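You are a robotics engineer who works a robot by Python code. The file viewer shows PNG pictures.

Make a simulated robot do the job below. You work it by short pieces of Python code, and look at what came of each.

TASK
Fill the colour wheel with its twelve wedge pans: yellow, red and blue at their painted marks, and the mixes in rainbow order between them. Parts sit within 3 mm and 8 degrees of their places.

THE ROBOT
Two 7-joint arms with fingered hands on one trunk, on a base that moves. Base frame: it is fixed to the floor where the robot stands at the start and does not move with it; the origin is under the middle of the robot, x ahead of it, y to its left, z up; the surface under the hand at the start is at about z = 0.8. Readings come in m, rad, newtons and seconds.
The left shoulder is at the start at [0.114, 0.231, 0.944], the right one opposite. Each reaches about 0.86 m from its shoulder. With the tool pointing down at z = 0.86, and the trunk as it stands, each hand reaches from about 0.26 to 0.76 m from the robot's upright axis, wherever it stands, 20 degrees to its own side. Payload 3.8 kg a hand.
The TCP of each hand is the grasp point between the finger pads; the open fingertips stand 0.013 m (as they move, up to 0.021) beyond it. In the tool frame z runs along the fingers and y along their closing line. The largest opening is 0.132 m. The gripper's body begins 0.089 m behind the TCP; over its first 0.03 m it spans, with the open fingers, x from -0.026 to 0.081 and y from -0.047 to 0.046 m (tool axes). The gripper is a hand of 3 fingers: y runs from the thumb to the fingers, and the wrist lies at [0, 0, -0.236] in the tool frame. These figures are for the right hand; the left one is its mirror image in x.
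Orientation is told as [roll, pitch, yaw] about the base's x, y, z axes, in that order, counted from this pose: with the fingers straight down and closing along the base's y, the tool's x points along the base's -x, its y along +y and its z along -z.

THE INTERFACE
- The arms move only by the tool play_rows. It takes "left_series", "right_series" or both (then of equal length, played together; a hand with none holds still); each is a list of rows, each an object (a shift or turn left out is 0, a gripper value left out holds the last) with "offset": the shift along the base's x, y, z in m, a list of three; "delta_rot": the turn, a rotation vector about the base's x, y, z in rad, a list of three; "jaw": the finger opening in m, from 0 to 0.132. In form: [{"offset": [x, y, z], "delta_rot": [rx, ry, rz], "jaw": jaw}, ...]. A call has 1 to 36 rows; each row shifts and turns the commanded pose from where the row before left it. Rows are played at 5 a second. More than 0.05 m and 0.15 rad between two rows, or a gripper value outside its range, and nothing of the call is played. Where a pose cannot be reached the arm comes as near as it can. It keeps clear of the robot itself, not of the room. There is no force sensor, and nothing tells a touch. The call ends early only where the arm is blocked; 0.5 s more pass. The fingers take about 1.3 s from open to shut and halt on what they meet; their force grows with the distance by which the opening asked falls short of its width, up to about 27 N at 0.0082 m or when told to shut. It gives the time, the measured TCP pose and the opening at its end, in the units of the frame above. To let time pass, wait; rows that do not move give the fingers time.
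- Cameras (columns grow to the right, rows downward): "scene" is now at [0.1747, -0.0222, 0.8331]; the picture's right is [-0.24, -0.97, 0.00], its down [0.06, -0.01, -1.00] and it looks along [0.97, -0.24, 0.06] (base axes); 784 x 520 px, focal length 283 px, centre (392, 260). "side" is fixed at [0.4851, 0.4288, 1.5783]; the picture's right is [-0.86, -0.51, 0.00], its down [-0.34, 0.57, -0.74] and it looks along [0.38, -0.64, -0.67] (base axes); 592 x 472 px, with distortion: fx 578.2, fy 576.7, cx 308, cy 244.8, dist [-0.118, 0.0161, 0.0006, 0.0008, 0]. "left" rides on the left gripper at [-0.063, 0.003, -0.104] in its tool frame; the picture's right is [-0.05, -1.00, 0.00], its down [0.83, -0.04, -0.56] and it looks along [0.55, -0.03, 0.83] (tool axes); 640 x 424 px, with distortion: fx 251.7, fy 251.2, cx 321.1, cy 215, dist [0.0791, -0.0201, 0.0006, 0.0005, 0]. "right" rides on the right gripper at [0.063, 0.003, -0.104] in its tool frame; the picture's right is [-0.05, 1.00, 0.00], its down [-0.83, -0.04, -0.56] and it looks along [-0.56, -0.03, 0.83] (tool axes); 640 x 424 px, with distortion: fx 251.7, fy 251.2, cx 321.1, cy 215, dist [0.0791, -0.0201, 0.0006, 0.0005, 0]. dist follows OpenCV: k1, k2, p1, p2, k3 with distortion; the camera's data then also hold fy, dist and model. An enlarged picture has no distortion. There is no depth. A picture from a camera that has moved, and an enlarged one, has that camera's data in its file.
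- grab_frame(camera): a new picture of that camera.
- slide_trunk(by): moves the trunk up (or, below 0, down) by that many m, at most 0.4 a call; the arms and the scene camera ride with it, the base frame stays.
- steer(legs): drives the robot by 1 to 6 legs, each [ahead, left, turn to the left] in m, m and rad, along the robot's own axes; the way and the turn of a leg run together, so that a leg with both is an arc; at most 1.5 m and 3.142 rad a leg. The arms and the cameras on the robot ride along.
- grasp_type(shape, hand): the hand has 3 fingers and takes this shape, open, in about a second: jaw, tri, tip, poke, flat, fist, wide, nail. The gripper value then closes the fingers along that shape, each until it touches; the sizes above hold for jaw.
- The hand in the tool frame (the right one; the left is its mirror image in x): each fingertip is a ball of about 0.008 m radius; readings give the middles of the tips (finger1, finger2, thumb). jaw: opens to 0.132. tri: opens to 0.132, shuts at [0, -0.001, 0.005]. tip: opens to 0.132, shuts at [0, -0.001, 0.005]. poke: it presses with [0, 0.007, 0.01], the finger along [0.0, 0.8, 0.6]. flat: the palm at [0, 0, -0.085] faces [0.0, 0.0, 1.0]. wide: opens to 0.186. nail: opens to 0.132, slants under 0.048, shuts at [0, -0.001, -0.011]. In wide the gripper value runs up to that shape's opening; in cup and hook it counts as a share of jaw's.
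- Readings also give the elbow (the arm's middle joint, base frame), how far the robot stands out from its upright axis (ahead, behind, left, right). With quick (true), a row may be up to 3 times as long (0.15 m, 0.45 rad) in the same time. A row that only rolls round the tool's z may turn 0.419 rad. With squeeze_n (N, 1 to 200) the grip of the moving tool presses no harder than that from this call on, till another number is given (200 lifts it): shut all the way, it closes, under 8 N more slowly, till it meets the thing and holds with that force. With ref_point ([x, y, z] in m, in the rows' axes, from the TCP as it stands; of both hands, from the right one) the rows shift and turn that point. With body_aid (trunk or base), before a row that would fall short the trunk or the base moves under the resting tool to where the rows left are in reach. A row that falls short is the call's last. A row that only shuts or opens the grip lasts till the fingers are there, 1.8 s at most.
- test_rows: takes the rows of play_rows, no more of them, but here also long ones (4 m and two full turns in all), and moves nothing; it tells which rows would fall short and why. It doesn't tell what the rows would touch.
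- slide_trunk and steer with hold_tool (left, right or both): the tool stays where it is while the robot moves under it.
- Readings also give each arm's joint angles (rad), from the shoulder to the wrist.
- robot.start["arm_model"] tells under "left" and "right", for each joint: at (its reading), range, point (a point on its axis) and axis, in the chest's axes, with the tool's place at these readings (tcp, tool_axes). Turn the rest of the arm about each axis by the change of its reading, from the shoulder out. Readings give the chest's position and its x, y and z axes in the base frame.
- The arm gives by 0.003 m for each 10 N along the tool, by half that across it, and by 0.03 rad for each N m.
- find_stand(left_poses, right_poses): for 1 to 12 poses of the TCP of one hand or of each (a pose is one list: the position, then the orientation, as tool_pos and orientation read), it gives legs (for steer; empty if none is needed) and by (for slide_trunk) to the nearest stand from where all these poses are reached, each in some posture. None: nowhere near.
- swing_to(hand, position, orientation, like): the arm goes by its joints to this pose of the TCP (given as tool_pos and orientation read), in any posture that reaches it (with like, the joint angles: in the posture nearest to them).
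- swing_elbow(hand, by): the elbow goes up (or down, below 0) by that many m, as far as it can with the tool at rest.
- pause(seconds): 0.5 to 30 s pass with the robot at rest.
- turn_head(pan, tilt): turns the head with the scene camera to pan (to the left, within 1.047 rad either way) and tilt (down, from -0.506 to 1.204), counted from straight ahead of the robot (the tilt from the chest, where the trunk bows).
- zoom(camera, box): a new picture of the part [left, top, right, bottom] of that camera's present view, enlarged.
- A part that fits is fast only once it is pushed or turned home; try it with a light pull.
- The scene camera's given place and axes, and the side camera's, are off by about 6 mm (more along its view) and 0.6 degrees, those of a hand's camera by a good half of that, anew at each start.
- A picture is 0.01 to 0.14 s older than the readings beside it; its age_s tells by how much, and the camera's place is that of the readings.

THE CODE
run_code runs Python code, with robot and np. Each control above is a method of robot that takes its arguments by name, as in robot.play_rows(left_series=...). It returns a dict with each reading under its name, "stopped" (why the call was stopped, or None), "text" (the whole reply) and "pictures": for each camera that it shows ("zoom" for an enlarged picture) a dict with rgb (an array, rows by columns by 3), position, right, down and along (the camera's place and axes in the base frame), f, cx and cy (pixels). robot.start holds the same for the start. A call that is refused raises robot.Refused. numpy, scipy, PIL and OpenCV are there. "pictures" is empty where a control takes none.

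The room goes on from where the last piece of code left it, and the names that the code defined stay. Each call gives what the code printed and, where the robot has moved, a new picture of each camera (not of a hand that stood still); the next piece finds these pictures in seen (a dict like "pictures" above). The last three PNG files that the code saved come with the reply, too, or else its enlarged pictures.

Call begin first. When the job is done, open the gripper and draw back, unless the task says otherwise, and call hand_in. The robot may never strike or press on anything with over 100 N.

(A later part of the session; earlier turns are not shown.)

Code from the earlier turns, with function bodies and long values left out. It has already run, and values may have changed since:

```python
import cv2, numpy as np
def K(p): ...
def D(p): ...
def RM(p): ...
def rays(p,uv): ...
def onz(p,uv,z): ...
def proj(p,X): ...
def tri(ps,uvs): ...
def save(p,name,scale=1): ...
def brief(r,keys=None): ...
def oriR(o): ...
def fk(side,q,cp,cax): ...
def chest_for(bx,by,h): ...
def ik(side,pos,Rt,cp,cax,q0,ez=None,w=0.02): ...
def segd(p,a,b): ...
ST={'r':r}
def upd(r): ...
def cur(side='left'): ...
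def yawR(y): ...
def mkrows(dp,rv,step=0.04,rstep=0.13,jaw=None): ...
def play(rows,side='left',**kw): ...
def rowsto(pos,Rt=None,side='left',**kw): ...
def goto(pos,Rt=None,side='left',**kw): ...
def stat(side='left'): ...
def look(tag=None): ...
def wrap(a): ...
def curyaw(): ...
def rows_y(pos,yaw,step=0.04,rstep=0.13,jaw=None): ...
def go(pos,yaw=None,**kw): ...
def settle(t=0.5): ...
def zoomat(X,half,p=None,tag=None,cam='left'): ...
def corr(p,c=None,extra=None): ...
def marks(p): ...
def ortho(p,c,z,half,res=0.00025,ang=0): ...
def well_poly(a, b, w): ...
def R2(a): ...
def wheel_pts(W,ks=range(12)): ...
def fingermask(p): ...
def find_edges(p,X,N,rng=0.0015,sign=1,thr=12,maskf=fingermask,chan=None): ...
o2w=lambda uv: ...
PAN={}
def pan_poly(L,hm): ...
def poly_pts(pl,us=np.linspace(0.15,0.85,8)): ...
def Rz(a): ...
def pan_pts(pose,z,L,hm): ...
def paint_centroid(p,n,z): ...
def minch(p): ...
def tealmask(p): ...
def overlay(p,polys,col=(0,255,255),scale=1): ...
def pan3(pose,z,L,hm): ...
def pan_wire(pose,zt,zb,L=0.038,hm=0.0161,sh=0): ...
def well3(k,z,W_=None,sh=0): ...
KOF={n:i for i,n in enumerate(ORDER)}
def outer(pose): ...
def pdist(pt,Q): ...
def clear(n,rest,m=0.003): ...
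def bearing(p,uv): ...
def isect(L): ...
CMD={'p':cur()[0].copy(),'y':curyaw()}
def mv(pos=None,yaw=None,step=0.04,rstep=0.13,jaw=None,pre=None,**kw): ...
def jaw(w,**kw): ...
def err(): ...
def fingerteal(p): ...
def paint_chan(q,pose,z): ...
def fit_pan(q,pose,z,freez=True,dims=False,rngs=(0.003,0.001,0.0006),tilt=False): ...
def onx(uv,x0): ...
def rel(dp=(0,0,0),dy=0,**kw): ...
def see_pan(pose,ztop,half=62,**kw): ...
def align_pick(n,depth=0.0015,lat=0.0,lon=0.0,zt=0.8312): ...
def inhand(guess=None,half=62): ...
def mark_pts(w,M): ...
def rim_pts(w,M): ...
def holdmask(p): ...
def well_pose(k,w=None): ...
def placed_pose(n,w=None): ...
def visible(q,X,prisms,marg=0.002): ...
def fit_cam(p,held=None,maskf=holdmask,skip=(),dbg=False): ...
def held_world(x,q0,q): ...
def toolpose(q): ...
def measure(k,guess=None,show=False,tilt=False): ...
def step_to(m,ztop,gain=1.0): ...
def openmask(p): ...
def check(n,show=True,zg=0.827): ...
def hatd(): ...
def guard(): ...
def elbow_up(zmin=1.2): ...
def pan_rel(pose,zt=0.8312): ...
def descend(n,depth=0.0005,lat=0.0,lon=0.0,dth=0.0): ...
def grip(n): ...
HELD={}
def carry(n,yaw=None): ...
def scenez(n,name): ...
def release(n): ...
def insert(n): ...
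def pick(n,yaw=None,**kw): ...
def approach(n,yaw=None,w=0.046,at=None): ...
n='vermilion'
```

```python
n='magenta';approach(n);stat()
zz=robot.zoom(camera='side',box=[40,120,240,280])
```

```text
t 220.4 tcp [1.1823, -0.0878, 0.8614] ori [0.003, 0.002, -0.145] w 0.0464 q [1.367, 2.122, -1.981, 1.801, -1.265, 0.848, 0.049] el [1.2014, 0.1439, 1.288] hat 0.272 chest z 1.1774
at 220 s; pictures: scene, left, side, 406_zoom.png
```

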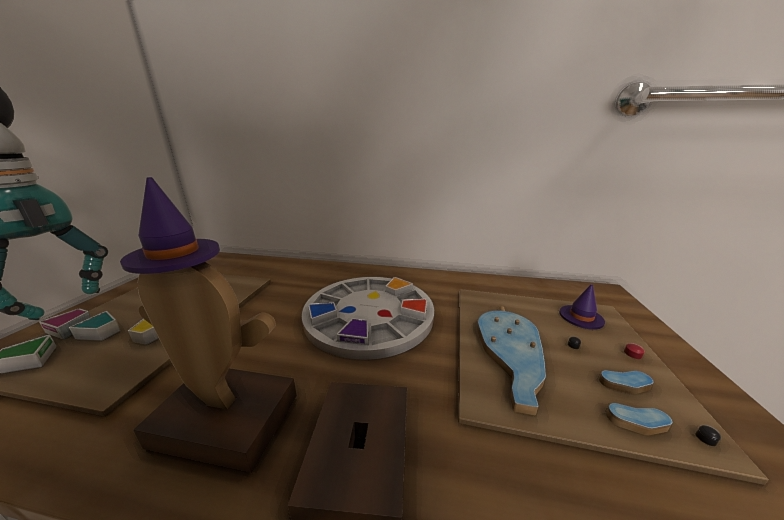

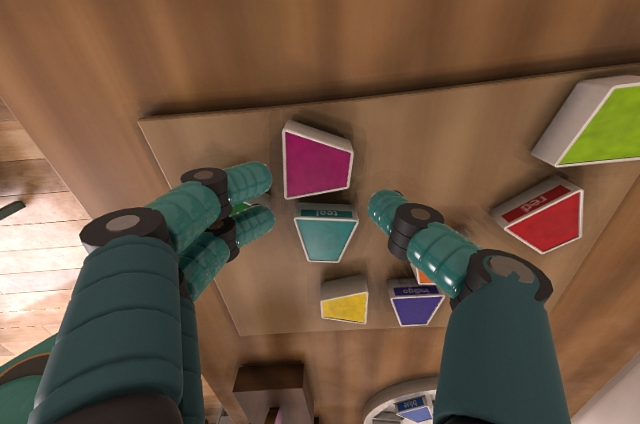

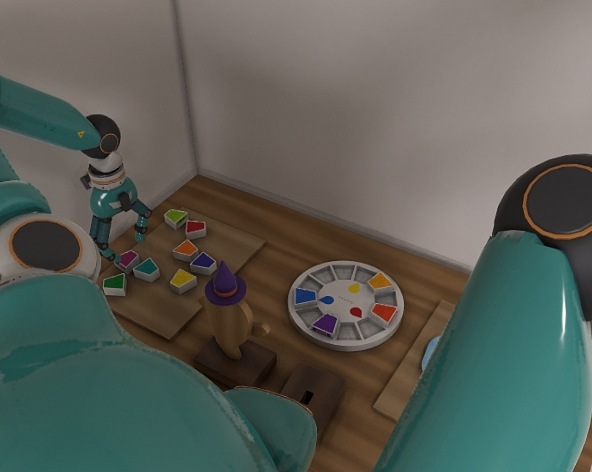

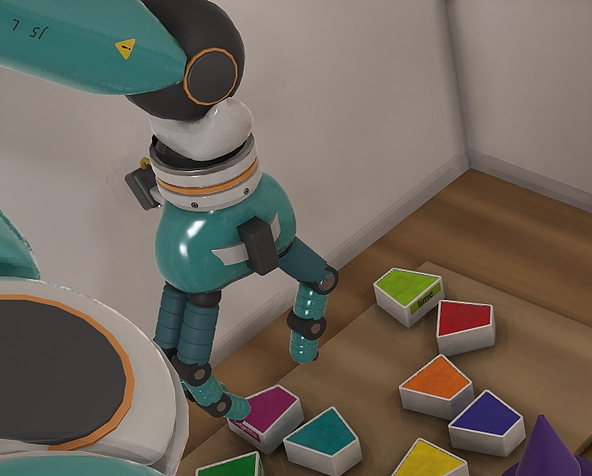

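```python
loc,q=descend(n,depth=0.0008);save(q,'b.png')
assert abs(loc[1]+0.0008)<0.0022 and abs(loc[0])<0.003
q=grip(n);stat()
carry(n);stat();m=insert(n);scenez(n,'a.png');release(n)
```

```text
pan in tool [-5.2  1.5 30.7] dyaw -0.006
  pan in tool [-0.4 -1.2 16.5] dyaw 0.002
  pan in tool [-0.4 -1.2 16.6] dyaw 0.003
  at grip [-0.4 -0.3 -1.4] dyaw 0.003
  held magenta [-0.2 -1.1 -1.5] dyaw 0.003 w 0.0353
t 227.3 tcp [1.1876, -0.0852, 0.8803] ori [0.003, 0.001, -0.147] w 0.0353 q [1.405, 2.171, -1.963, 1.806, -1.269, 0.915, 0.031] el [1.2006, 0.1549, 1.291] hat 0.272 chest z 1.1775
t 234.3 tcp [0.7388, -0.1498, 0.8563] ori [0.003, -0.001, 0.532] w 0.0358 q [1.67, 1.15, -1.798, 1.82, -1.503, 1.068, 1.929] el [0.9924, -0.0793, 1.2348] hat 0.159 chest z 1.1764
  inhand [-0.11 -1.15 -1.41] 60 0.02 | cam [ 0.8  0.  -0.5] [43, 28, 78] 0.05 | to go rad/tan mm [-1.71 -3.93] yaw -0.0027 top z 0.8577 tilt [0.003, -0.001] 
  inhand [-0.1  -1.15 -1.39] 60 0.02 | cam [ 1.8 -0.9  1. ] [36, 29, 80] 0.06 | to go rad/tan mm [-0.7   0.28] yaw -0.0024 top z 0.8506 tilt [0.003, -0.002] 
  inhand [-0.1  -1.15 -1.4 ] 61 0.02 | cam [ 1.7 -0.7  1.2] [36, 27, 74] 0.06 | to go rad/tan mm [0.17 0.12] yaw -0.0025 top z 0.8410 tilt [0.003, -0.002] 
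  inhand [-0.2  -1.14 -1.67] 61 0.03 | cam [ 2.2 -0.9 -0.3] [36, 26, 69] 0.05 | to go rad/tan mm [ 0.14 -0.04] yaw 0.0009 top z 0.8360 tilt [0.002, 0.0] 
  inhand [-0.45 -1.5  -1.8 ] 59 0.03 | cam [ 0.7 -1.4  0.7] [36, 25, 71] 0.06 | to go rad/tan mm [0.51 0.22] yaw -0.0086 top z 0.8351 tilt [0.002, 0.0] 
 seated magenta off mm [-0.32  0.68] yaw -0.012 top 0.8293 tilt [-0.011 -0.006] 64 0.02 cam [ 1.3 -0.7  0.3 -0.8 -1.1 -0.6] [34, 25, 85] 0.05
t 242.3 tcp [0.7429, -0.1525, 0.8562] ori [0.002, 0.002, 0.526] w 0.0452 q [1.674, 1.157, -1.813, 1.826, -1.499, 1.059, 1.915] el [0.9945, -0.08, 1.2381] hat 0.158 chest z 1.1758
at 242 s; pictures: scene, left, side, b.png, a.png, c.png
```

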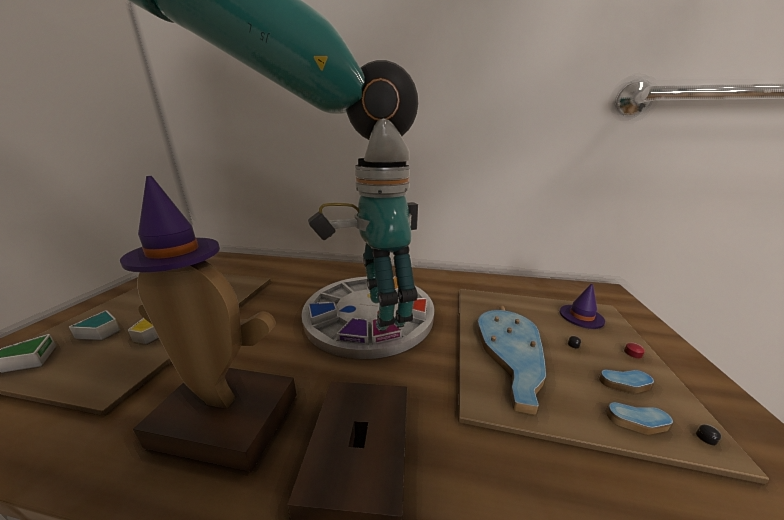

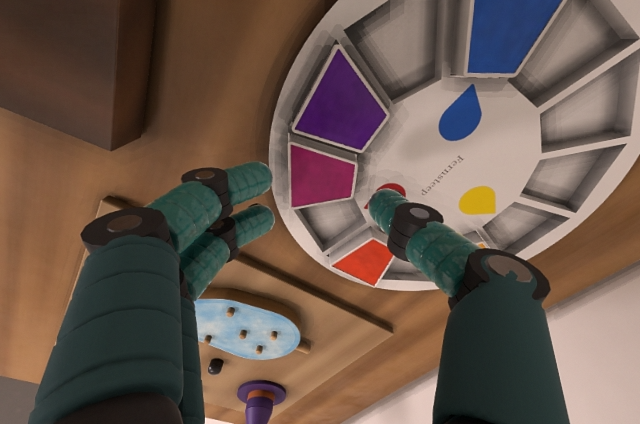

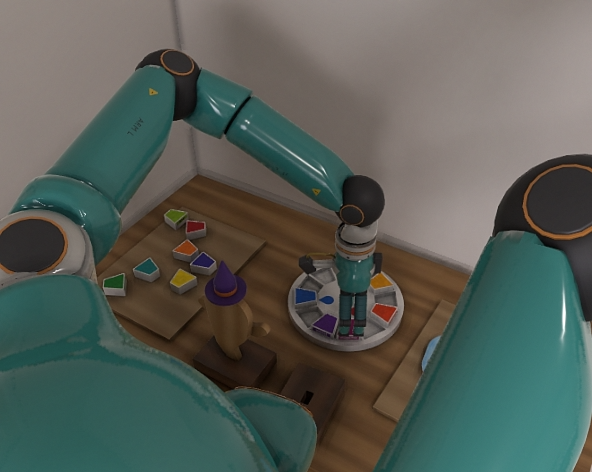

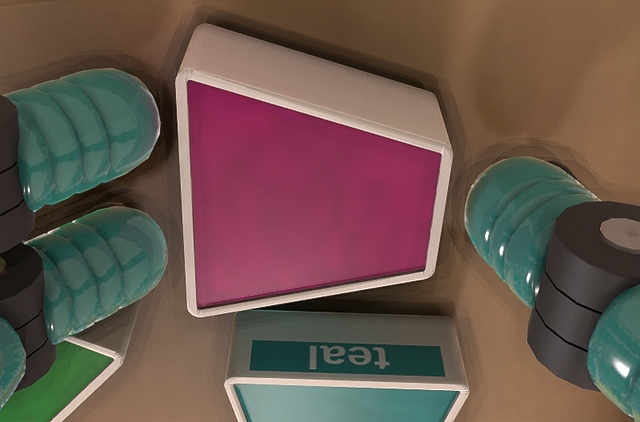

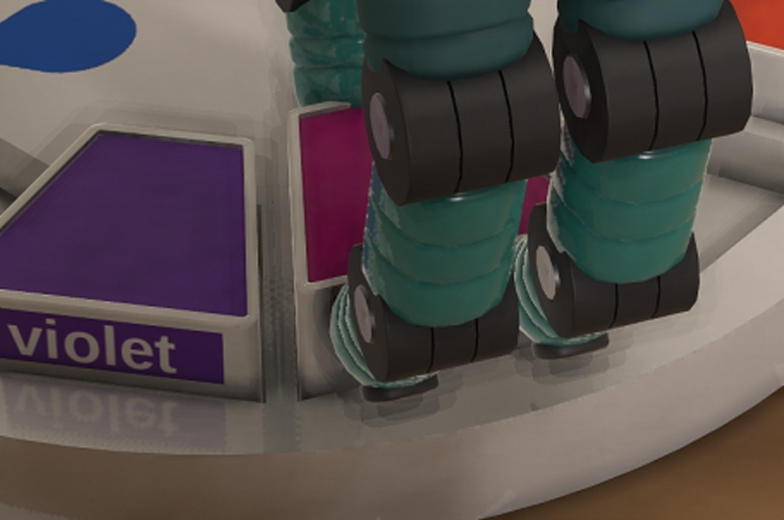

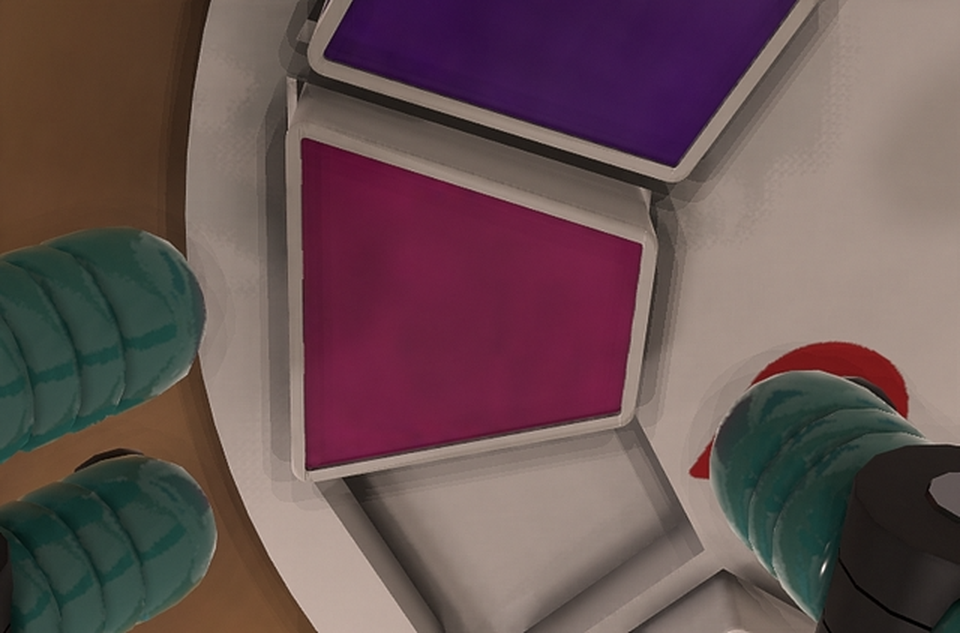

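```python
n='teal';pick(n,depth=0.0007)
carry(n);stat();m=insert(n);scenez(n,'b.png');release(n)
```

```text
t 250.5 tcp [1.1291, -0.0839, 0.8605] ori [0.001, 0.0, -1.712] w 0.0457 q [1.326, 2.105, -1.883, 1.953, -1.389, 0.855, -1.285] el [1.1955, 0.1354, 1.2904] hat 0.270 chest z 1.1762
  pan in tool [ 0.3  4.9 30.8] dyaw -0.004
  pan in tool [ 0.3 -0.7 16.7] dyaw -0.004
  pan in tool [ 0.3 -0.7 16.7] dyaw -0.005
  at grip [-0.4  0.2 -0.5] dyaw 0.005
  held teal [-0.3 -0.3 -1. ] dyaw -0.012 w 0.0351
t 257.1 tcp [1.1333, -0.0845, 0.8795] ori [0.002, 0.001, -1.721] w 0.0351 q [1.311, 2.145, -1.826, 1.957, -1.358, 0.902, -1.328] el [1.1959, 0.1458, 1.2956] hat 0.272 chest z 1.1775
t 263.9 tcp [0.8461, -0.2119, 0.8552] ori [0.005, 0.002, -1.545] w 0.0344 q [1.531, 1.353, -1.717, 1.682, -1.454, 1.093, -0.513] el [1.0562, -0.0496, 1.2281] hat 0.189 chest z 1.1775
  inhand [-0.15 -1.03 -0.49] 59 0.05 | cam [-0.5  0.   1.2] [36, 20, 78] 0.06 | to go rad/tan mm [ 6.04 -1.52] yaw -0.0159 top z 0.8565 tilt [0.005, 0.002] 
  inhand [-0.24 -0.87 -0.67] 62 0.05 | cam [-1.5 -1.4  0.9] [37, 21, 69] 0.06 | to go rad/tan mm [-0.27  0.43] yaw -0.0028 top z 0.8514 tilt [0.004, 0.0] 
  inhand [-0.23 -0.85 -0.65] 61 0.04 | cam [-0.4 -0.   0.1] [36, 21, 59] 0.07 | to go rad/tan mm [-0.16  0.39] yaw -0.0022 top z 0.8400 tilt [0.004, 0.001] 
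  inhand [-0.08 -0.72 -0.68] 60 0.04 | cam [0.1 0.3 0.9] [36, 21, 57] 0.05 | to go rad/tan mm [-0.09  0.01] yaw 0.0063 top z 0.8363 tilt [0.005, 0.0] 
  inhand [-0.25 -0.69 -0.86] 61 0.03 | cam [-0.3 -0.3  0.4] [36, 20, 56] 0.06 | to go rad/tan mm [-0.21 -0.24] yaw 0.0037 top z 0.8336 tilt [0.005, 0.0] 
 seated teal off mm [-0.16  0.45] yaw -0.002 top 0.8290 tilt [-0.001  0.002] 64 0.02 cam [-1.5 -0.2 -0.4  0.4  1.  -1.7] [34, 19, 65] 0.06
t 271.9 tcp [0.8526, -0.2129, 0.8576] ori [0.005, 0.0, -1.567] w 0.0454 q [1.552, 1.37, -1.74, 1.689, -1.443, 1.086, -0.548] el [1.0623, -0.0462, 1.2305] hat 0.190 chest z 1.1767
at 272 s; pictures: scene, left, side, a.png, b.png, c.png
```

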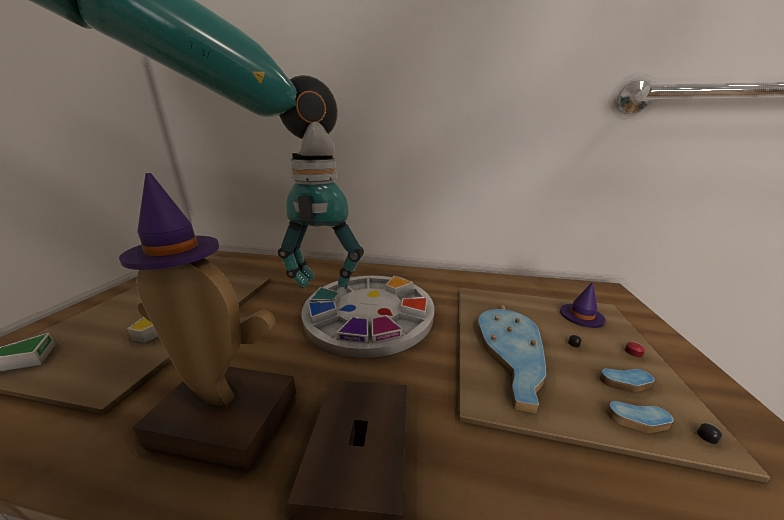

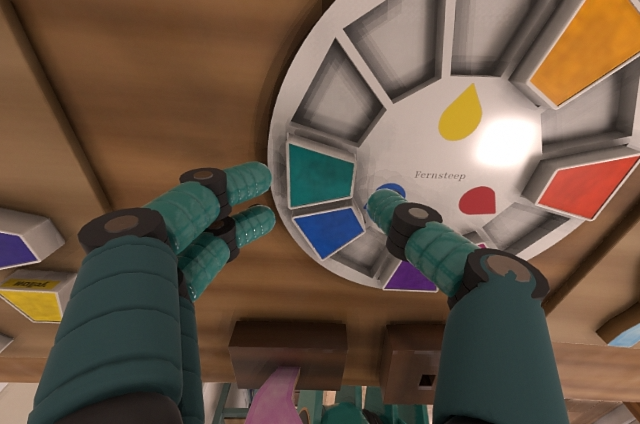

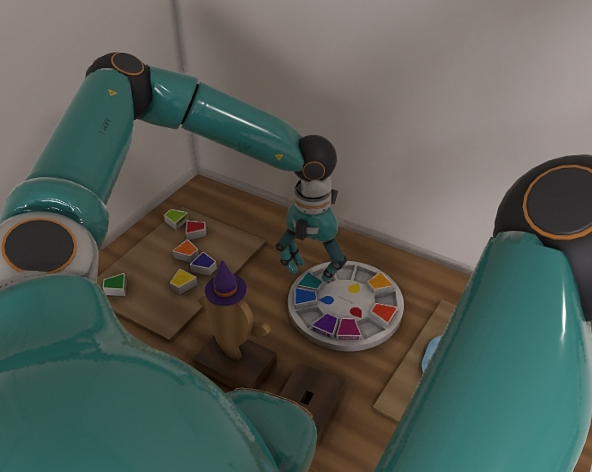

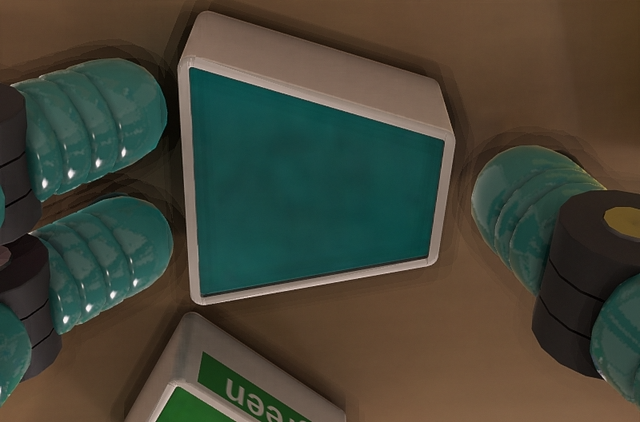

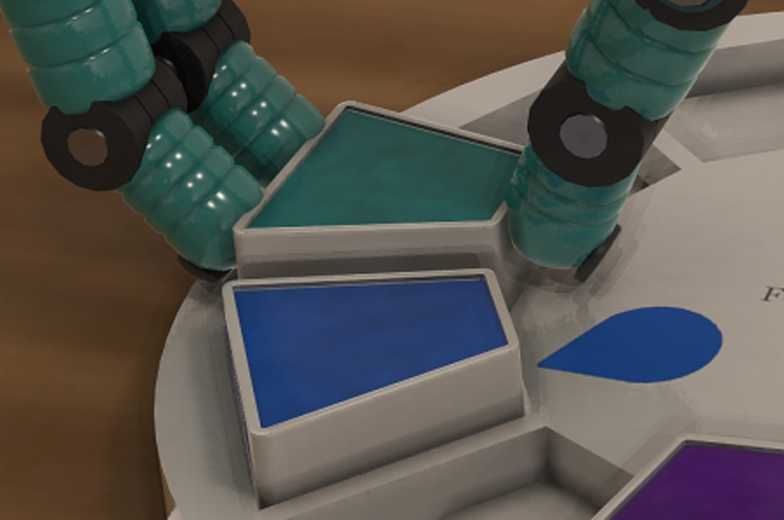

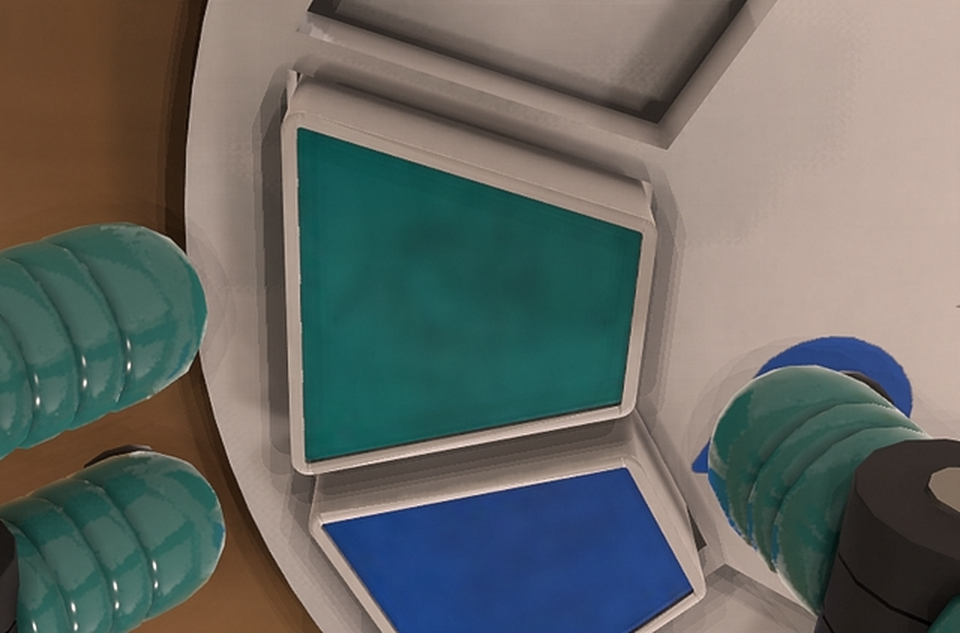

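```python
def sync():
    print(err());CMD['p']=cur()[0].copy();CMD['y']=curyaw()
sync();n='green';pick(n,depth=0.0007)
carry(n);stat();m=insert(n);scenez(n,'b.png');release(n)
```

```text
err mm [-4.3  1.  -0.3] tilt [0.005, 0.0] dyaw 0.0019
t 281.9 tcp [1.1609, -0.0244, 0.8605] ori [0.004, 0.0, 2.297] w 0.0454 q [1.346, 2.251, -2.028, 2.044, -1.442, 0.794, 2.649] el [1.2067, 0.1909, 1.3018] hat 0.278 chest z 1.1807
  pan in tool [ 0.6 -2.6 30.9] dyaw -0.009
  pan in tool [ 0.3 -1.2 16.6] dyaw 0.000
  pan in tool [ 0.3 -1.2 16.6] dyaw -0.000
  at grip [0.9 0.4 0.4] dyaw -0.000
  held green [1.1 0.7 0.5] dyaw -0.005 w 0.0348
t 288.9 tcp [1.1625, -0.0226, 0.8802] ori [0.003, 0.001, 2.292] w 0.0348 q [1.353, 2.297, -1.981, 2.056, -1.419, 0.857, 2.616] el [1.2105, 0.2062, 1.3071] hat 0.279 chest z 1.1812
t 301.1 tcp [0.8405, -0.249, 0.8534] ori [0.002, 0.001, -2.078] w 0.0334 q [1.445, 1.246, -1.62, 1.468, -1.428, 1.152, -1.162] el [1.0377, -0.0617, 1.2097] hat 0.198 chest z 1.182
  inhand [1.25 0.36 1.  ] 64 0.03 | cam [-0.5  1.1  0.8] [36, 28, 62] 0.05 | to go rad/tan mm [ 1.86 -0.05] yaw -0.0088 top z 0.8541 tilt [0.002, 0.001] 
  inhand [1.2  0.36 0.92] 64 0.02 | cam [-1.1  0.2 -0.2] [36, 26, 57] 0.06 | to go rad/tan mm [-0.57  0.19] yaw -0.0004 top z 0.8516 tilt [0.002, 0.003] 
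  inhand [1.19 0.36 0.91] 64 0.03 | cam [-1.6  0.8  1.1] [36, 24, 53] 0.06 | to go rad/tan mm [ 0.25 -0.61] yaw -0.0007 top z 0.8404 tilt [0.002, 0.001] 
  inhand [1.17 0.35 0.87] 64 0.03 | cam [-0.9  0.8  0.9] [36, 24, 47] 0.06 | to go rad/tan mm [-0.29  0.19] yaw 0.0002 top z 0.8402 tilt [0.002, 0.001] 
  inhand [1.04 0.4  0.38] 63 0.03 | cam [-1.   0.8  0.8] [36, 21, 45] 0.06 | to go rad/tan mm [0.01 0.27] yaw -0.0010 top z 0.8363 tilt [0.004, 0.003] 
  inhand [ 0.72  0.3  -0.27] 61 0.04 | cam [-1.1  0.4  1. ] [36, 21, 44] 0.05 | to go rad/tan mm [0.74 0.35] yaw 0.0015 top z 0.8332 tilt [0.004, 0.003] 
Traceback (most recent call last):
  File "code40", line 4, in <module>
    carry(n);stat();m=insert(n);scenez(n,'b.png');release(n)
                      ~~~~~~^^^
  File "code33", line 19, in insert
    assert m['ok'] and np.linalg.norm(m['loc']-loc0)<0.001 and m['h'][3]<0.8358,'contact?'
           ^^^^^^^^^^^^^^^^^^^^^^^^^^^^^^^^^^^^^^^^^^^^^^^^^^^^^^^^^^^^^^^^^^^^
AssertionError: contact?
at 307 s; pictures: scene, left, side, a.png
```

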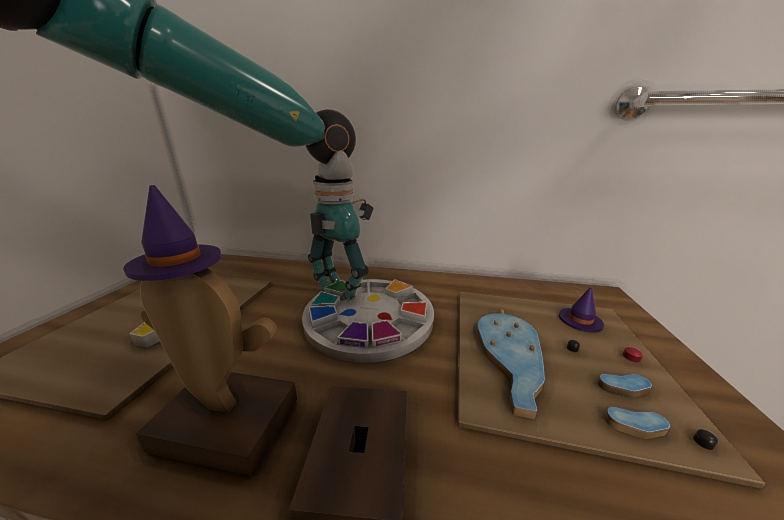

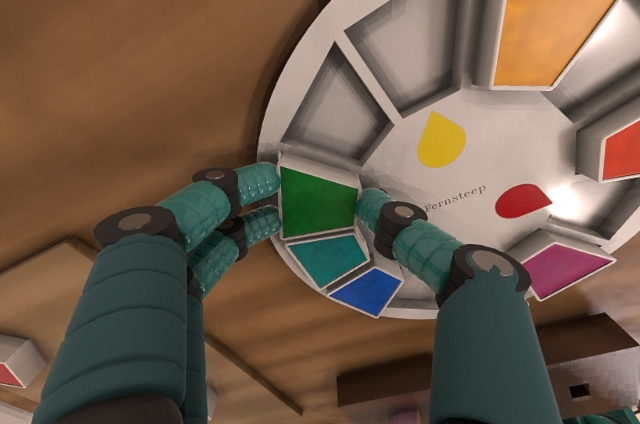

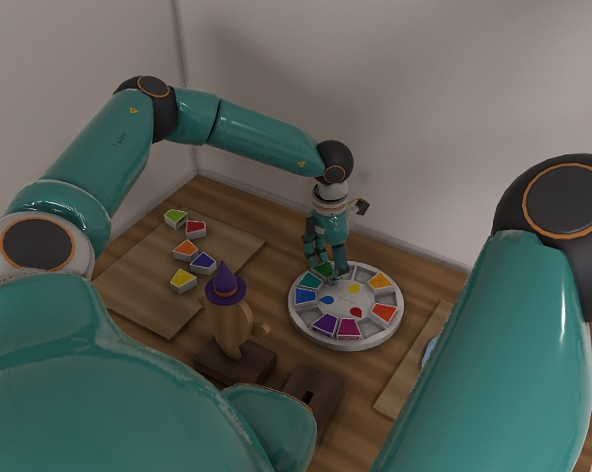

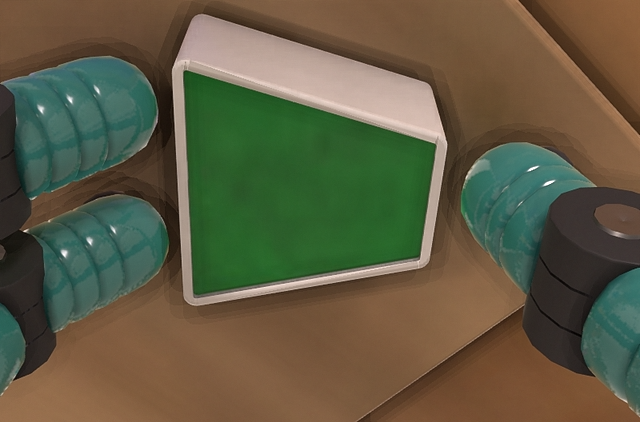

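```python
m=measure(KOF[n],HELD['m']['loc'],tilt=True,show=True);scenez(n,'a.png');print(ST['r']['left_fingertips'],ST['r']['left_grip_width'])
```

```text
inhand [ 0.86  0.3  -0.03] 63 0.02 | cam [-1.1  0.4  1. ] [36, 21, 44] 0.05 | to go rad/tan mm [0.74 0.21] yaw 0.0028 top z 0.8329 tilt [0.004, 0.003] [ 0.008 -0.005]
[[-0.0125, 0.0263, 0.0052], [0.0121, 0.0269, 0.005], [0.0008, -0.0253, 0.0048]] 0.0333
at 307 s; pictures: b.png, a.png
```

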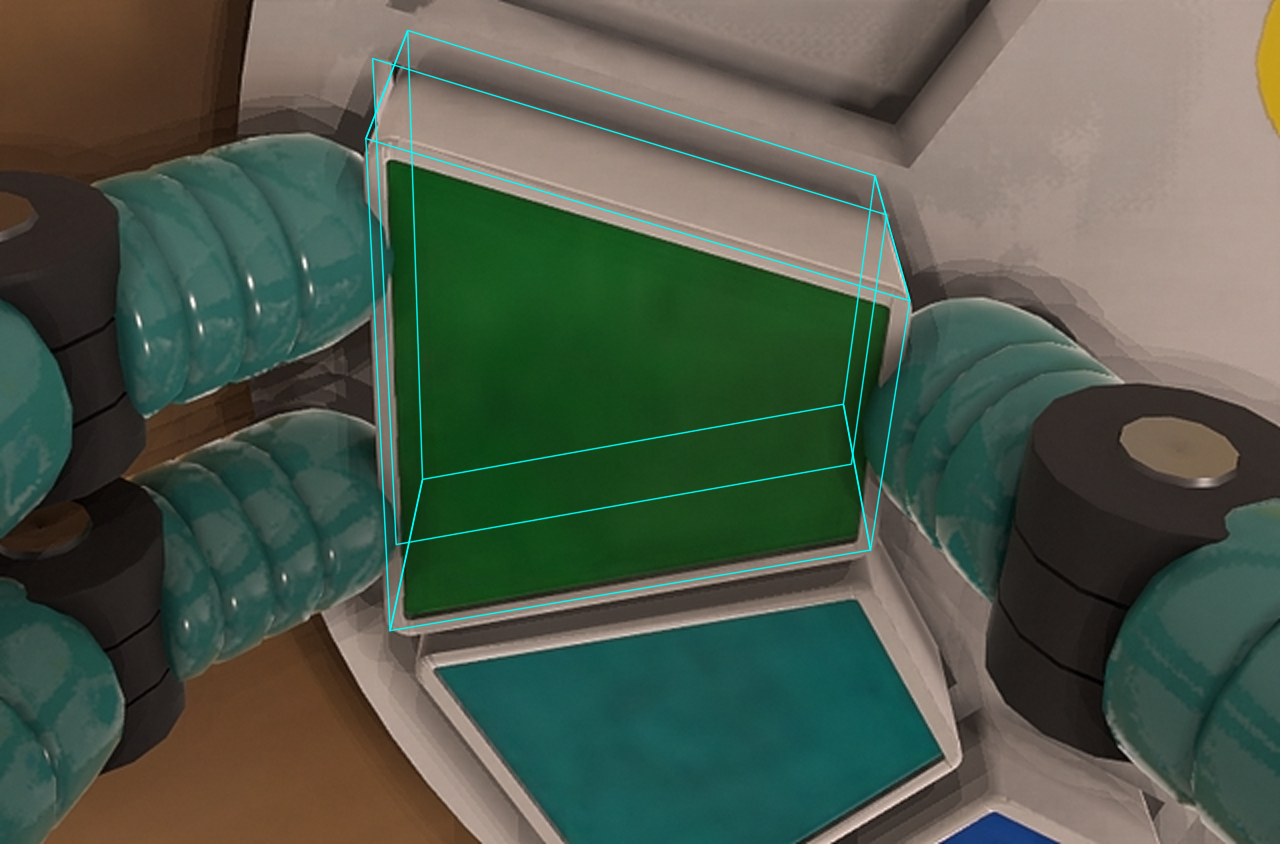

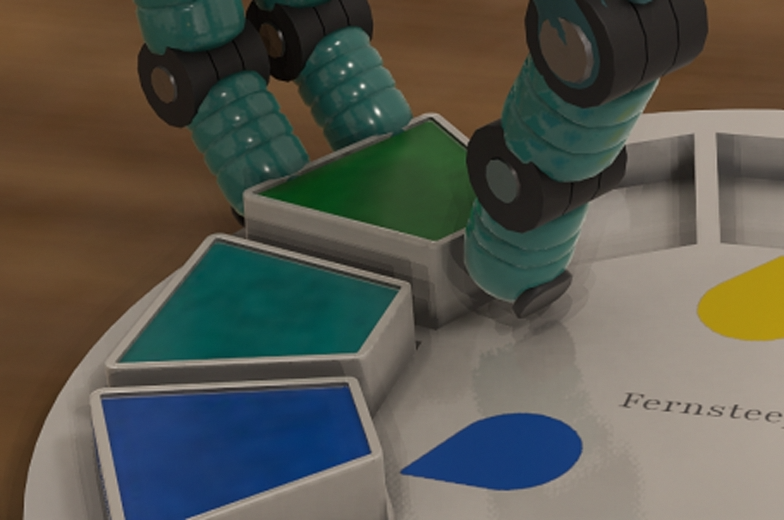

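```python
release(n)
def tips_clear(n,rest,m=0.003,lat=0,lon=0,dth=0,slant=True):
    c=PAN[n];R=R2(c[2]+dth)
    # tool +x is the pan's +v (ccw side)
    pts=[(0.027+m+lon,0.012+lat),(0.027+m+lon,-0.012+lat),(-0.027-m+lon,lat)]
    if slant: pts+=[(0.0315+m+lon,0.012+lat),(0.0315+m+lon,-0.012+lat),(-0.0295-m+lon,lat)]
    tips=np.array(pts)@R.T+c[:2]
    return min((min(pdist(t,outer(PAN[o])) for t in tips)-0.0085,o) for o in rest if o!=n)
rest=['red','lime','yellow','orange','indigo']
for a in ('red','lime','yellow'):
    for lat in (-0.005,-0.0025,0,0.0025,0.005): print(a,lat,np.round(tips_clear(a,rest,lat=lat)[0]*1000,1),tips_clear(a,rest,lat=lat)[1])
print(yawR(PAN['red'][2]-np.pi/2)[:,0],R2(PAN['red'][2])[:,1])
```

```text
seated green off mm [-0.72  0.55] yaw -0.007 top 0.8291 tilt [-0.015 -0.005] 64 0.02 cam [-2.3  0.9  0.6  0.1  1.   0.9] [36, 24, 51] 0.05
t 310.4 tcp [0.8399, -0.2504, 0.8566] ori [0.002, 0.003, -2.087] w 0.0456 q [1.47, 1.255, -1.641, 1.473, -1.415, 1.147, -1.176] el [1.0377, -0.059, 1.2112] hat 0.201 chest z 1.1809
red -0.005 -3.7 lime
red -0.0025 -2.2 lime
red 0 -0.8 lime
red 0.0025 0.7 lime
red 0.005 2.2 lime
lime -0.005 -1.6 red
lime -0.0025 -1.0 red
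lime 0 -2.4 red
lime 0.0025 -3.9 red
lime 0.005 -5.4 red
yellow -0.005 -4.4 indigo
yellow -0.0025 -5.2 indigo
yellow 0 -6.0 indigo
yellow 0.0025 -5.7 indigo
yellow 0.005 -3.9 indigo
[-0.5953  0.8035  0.    ] [-0.5953  0.8035]
at 310 s; pictures: scene, left, side, c.png
```

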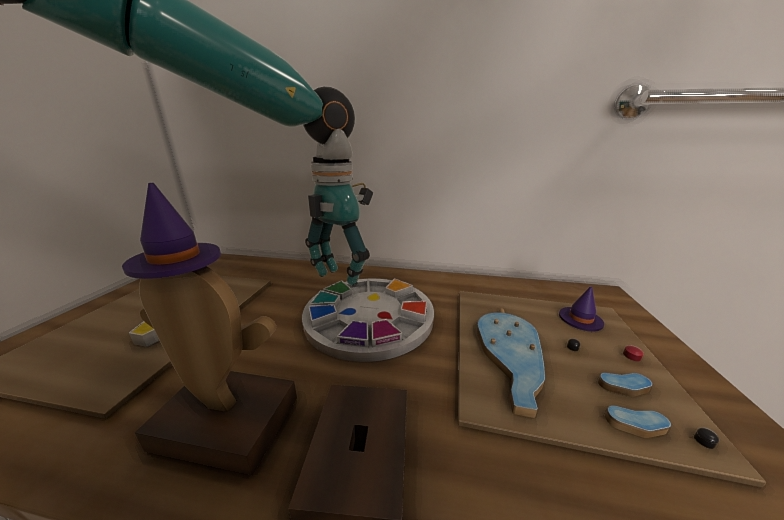

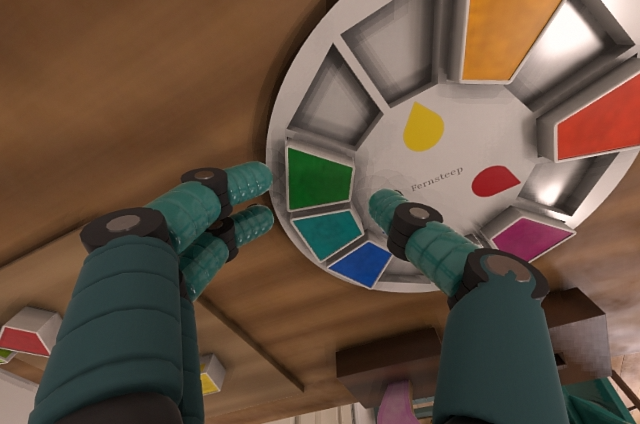

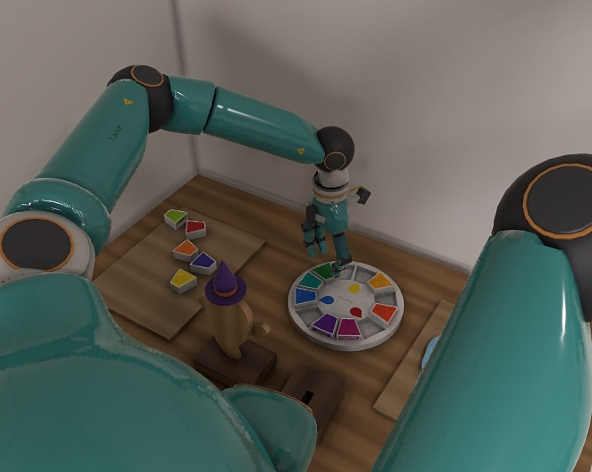

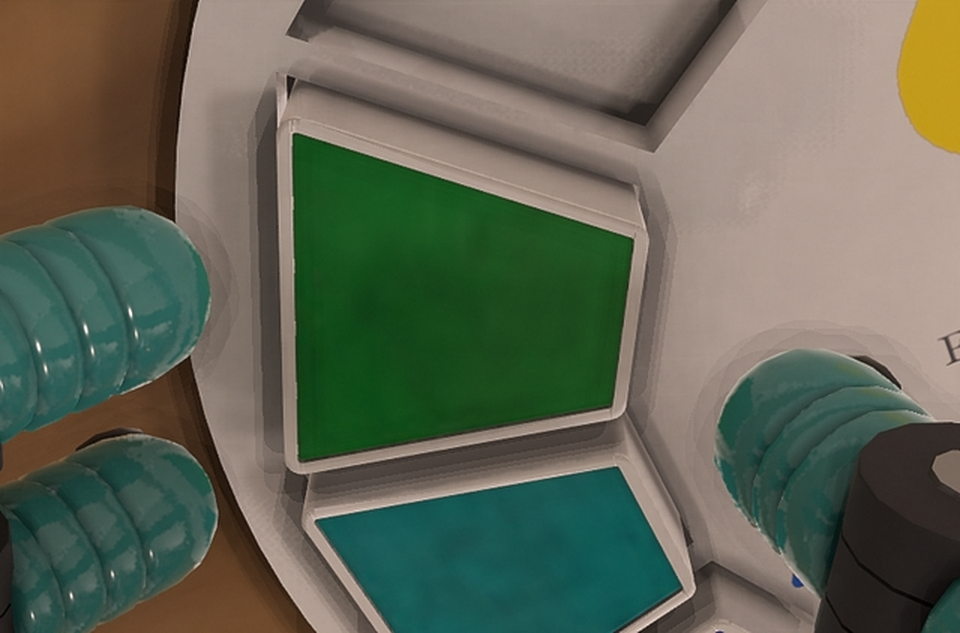

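```python
sync();n='red';print(tips_clear(n,rest,lat=0.0035,lon=-0.0005))
approach(n);stat();loc,q=descend(n,depth=0.0007,lat=0.0035,lon=-0.0005);save(q,'a.png')
p=look();save(zoomat([*PAN[n][:2],0.83],110,p),'b.png',1.5)
```

```text
err mm [-1.8 -0.3 -1.6] tilt [0.002, 0.003] dyaw 0.0050
(0.0017107763856752441, 'lime')
t 315.3 tcp [1.1309, -0.2285, 0.8621] ori [0.003, -0.001, -0.937] w 0.0456 q [1.285, 1.709, -1.756, 1.34, -1.143, 1.016, -0.747] el [1.1541, 0.0327, 1.2444] hat 0.260 chest z 1.1799
  pan in tool [-0.2 -0.  30.7] dyaw 0.003
  pan in tool [-3.4 -0.3 17.1] dyaw 0.004
  pan in tool [-3.4 -0.3 17.2] dyaw 0.004
  at grip [-3.7  0.6 -0.9] dyaw 0.002
at 318 s; pictures: scene, left, side, a.png, b.png
```

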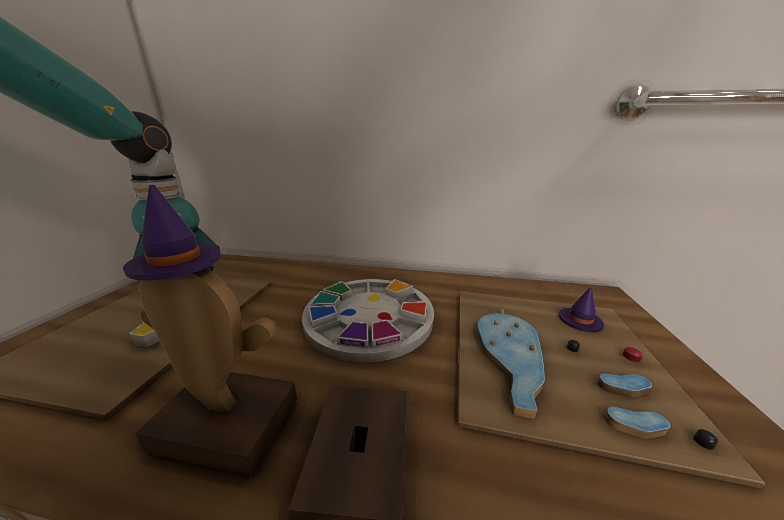

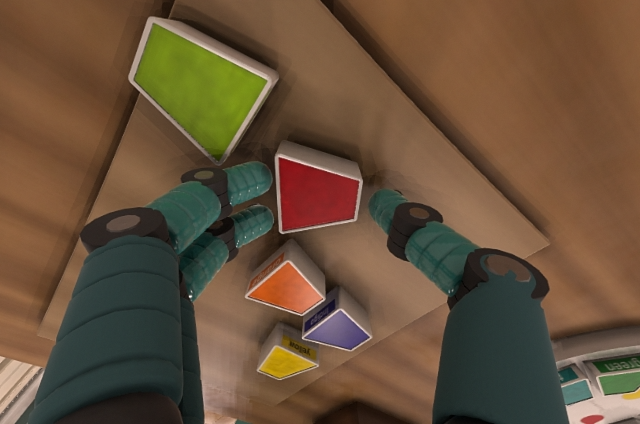

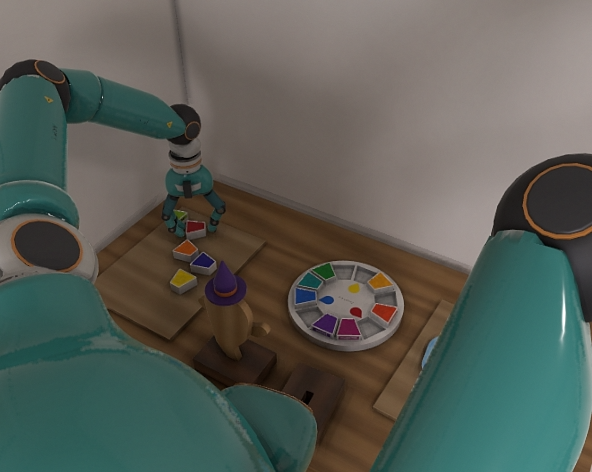

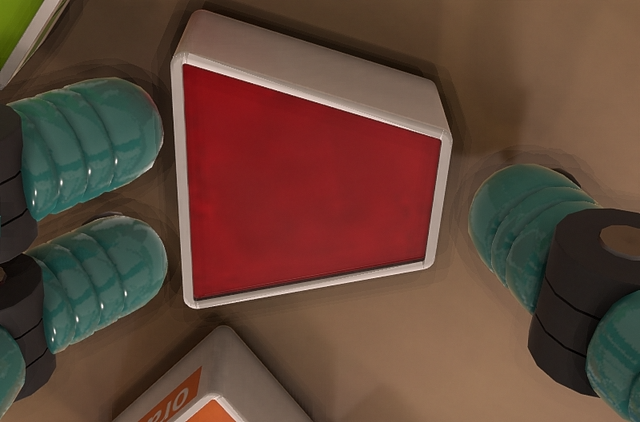

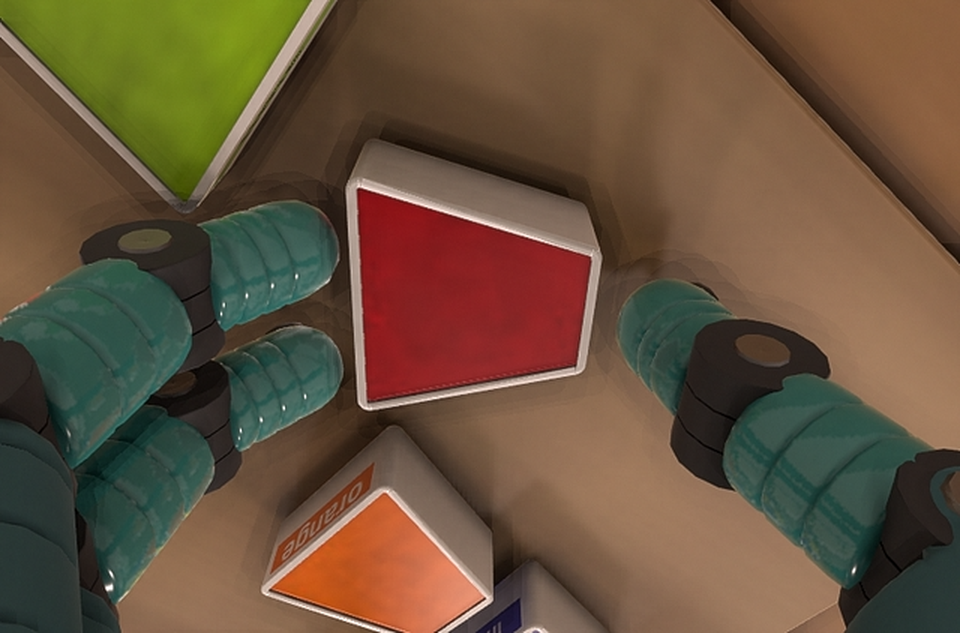

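```python
def insert(n):
    k=KOF[n];m=measure(k,HELD['loc']);assert m['ok'] and np.linalg.norm(m['e'][:2])<0.007
    step_to(m,0.851);m=measure(k,m['loc']);assert m['ok']
    for i in range(3):
        if np.linalg.norm(m['e'][:2])<0.0015: break
        step_to(m,0.850,0.8);m=measure(k,m['loc']);assert m['ok']
    step_to(m,0.8405,0.7);m=measure(k,m['loc']);assert m['ok']
    loc0=m['loc']
    for i in range(9):
        if np.abs(R2(well_pose(k)[2]).T@m['e'][:2]).max()<0.00055 and abs(m['e'][2])<0.01: break
        step_to(m,0.8397,0.45);m=measure(k,m['loc']);assert m['ok']
    HELD['m']=m
    assert np.linalg.norm(m['e'][:2])<0.0008
    step_to(m,0.8360,0.4);m=measure(k,m['loc']);guard()
    HELD['m']=m
    assert m['ok'] and np.linalg.norm(m['loc']-loc0)<0.001 and np.linalg.norm(m['e'][:2])<0.001,'contact?'
    step_to(m,0.8330-m['loc'][2],0.3);m=measure(k,m['loc']);HELD['m']=m
    assert m['ok'] and np.linalg.norm(m['loc']-loc0)<0.0015 and m['h'][3]<0.8356,'contact?'
    return m
q=grip(n);stat()
carry(n);stat();m=insert(n);scenez(n,'b.png');release(n)
```

```text
held red [-3.3 -0.1 -0.4] dyaw -0.013 w 0.0357
t 322.1 tcp [1.1299, -0.2244, 0.8796] ori [0.0, 0.0, -0.928] w 0.0357 q [1.297, 1.747, -1.717, 1.379, -1.169, 1.059, -0.717] el [1.1587, 0.0399, 1.2515] hat 0.263 chest z 1.1799
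t 330.1 tcp [0.7168, -0.1825, 0.8562] ori [0.002, 0.003, 1.065] w 0.034 q [1.611, 1.049, -1.749, 1.632, -1.459, 1.098, 2.363] el [0.9665, -0.0796, 1.2225] hat 0.171 chest z 1.1814
  inhand [-3.38 -0.53 -0.22] 60 0.03 | cam [2.  0.5 0.4] [37, 20, 23] 0.04 | to go rad/tan mm [2.82 0.49] yaw -0.0036 top z 0.8566 tilt [0.002, 0.003] 
  inhand [-3.41 -0.52 -0.26] 61 0.03 | cam [ 2.2 -0.5  0.4] [40, 21, 25] 0.06 | to go rad/tan mm [-0.4  -0.23] yaw -0.0041 top z 0.8513 tilt [0.002, 0.003] 
  inhand [-3.4  -0.53 -0.29] 59 0.03 | cam [ 0.7 -0.6  1.5] [39, 21, 24] 0.05 | to go rad/tan mm [-0.32 -0.39] yaw 0.0049 top z 0.8405 tilt [0.001, 0.003] 
  inhand [-3.42 -0.53 -0.29] 59 0.03 | cam [ 2.  -0.   0.7] [36, 20, 23] 0.07 | to go rad/tan mm [-0.02 -0.3 ] yaw 0.0036 top z 0.8365 tilt [0.001, 0.003] 
  inhand [-3.41 -0.53 -0.28] 60 0.03 | cam [-0.3 -0.2  0.6] [35, 20, 21] 0.04 | to go rad/tan mm [-0.09 -0.14] yaw 0.0035 top z 0.8334 tilt [0.001, 0.003] 
 seated red off mm [0.22 0.64] yaw -0.010 top 0.8292 tilt [-0.012 -0.001] 64 0.01 cam [ 1.7  0.1 -0.2  0.6 -0.5 -0.9] [34, 18, 21] 0.05
t 338.1 tcp [0.7164, -0.1809, 0.8565] ori [0.001, 0.003, 1.056] w 0.0444 q [1.609, 1.047, -1.74, 1.634, -1.463, 1.105, 2.36] el [0.9666, -0.0822, 1.2228] hat 0.171 chest z 1.1814
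at 338 s; pictures: scene, left, side, b.png, c.png
```

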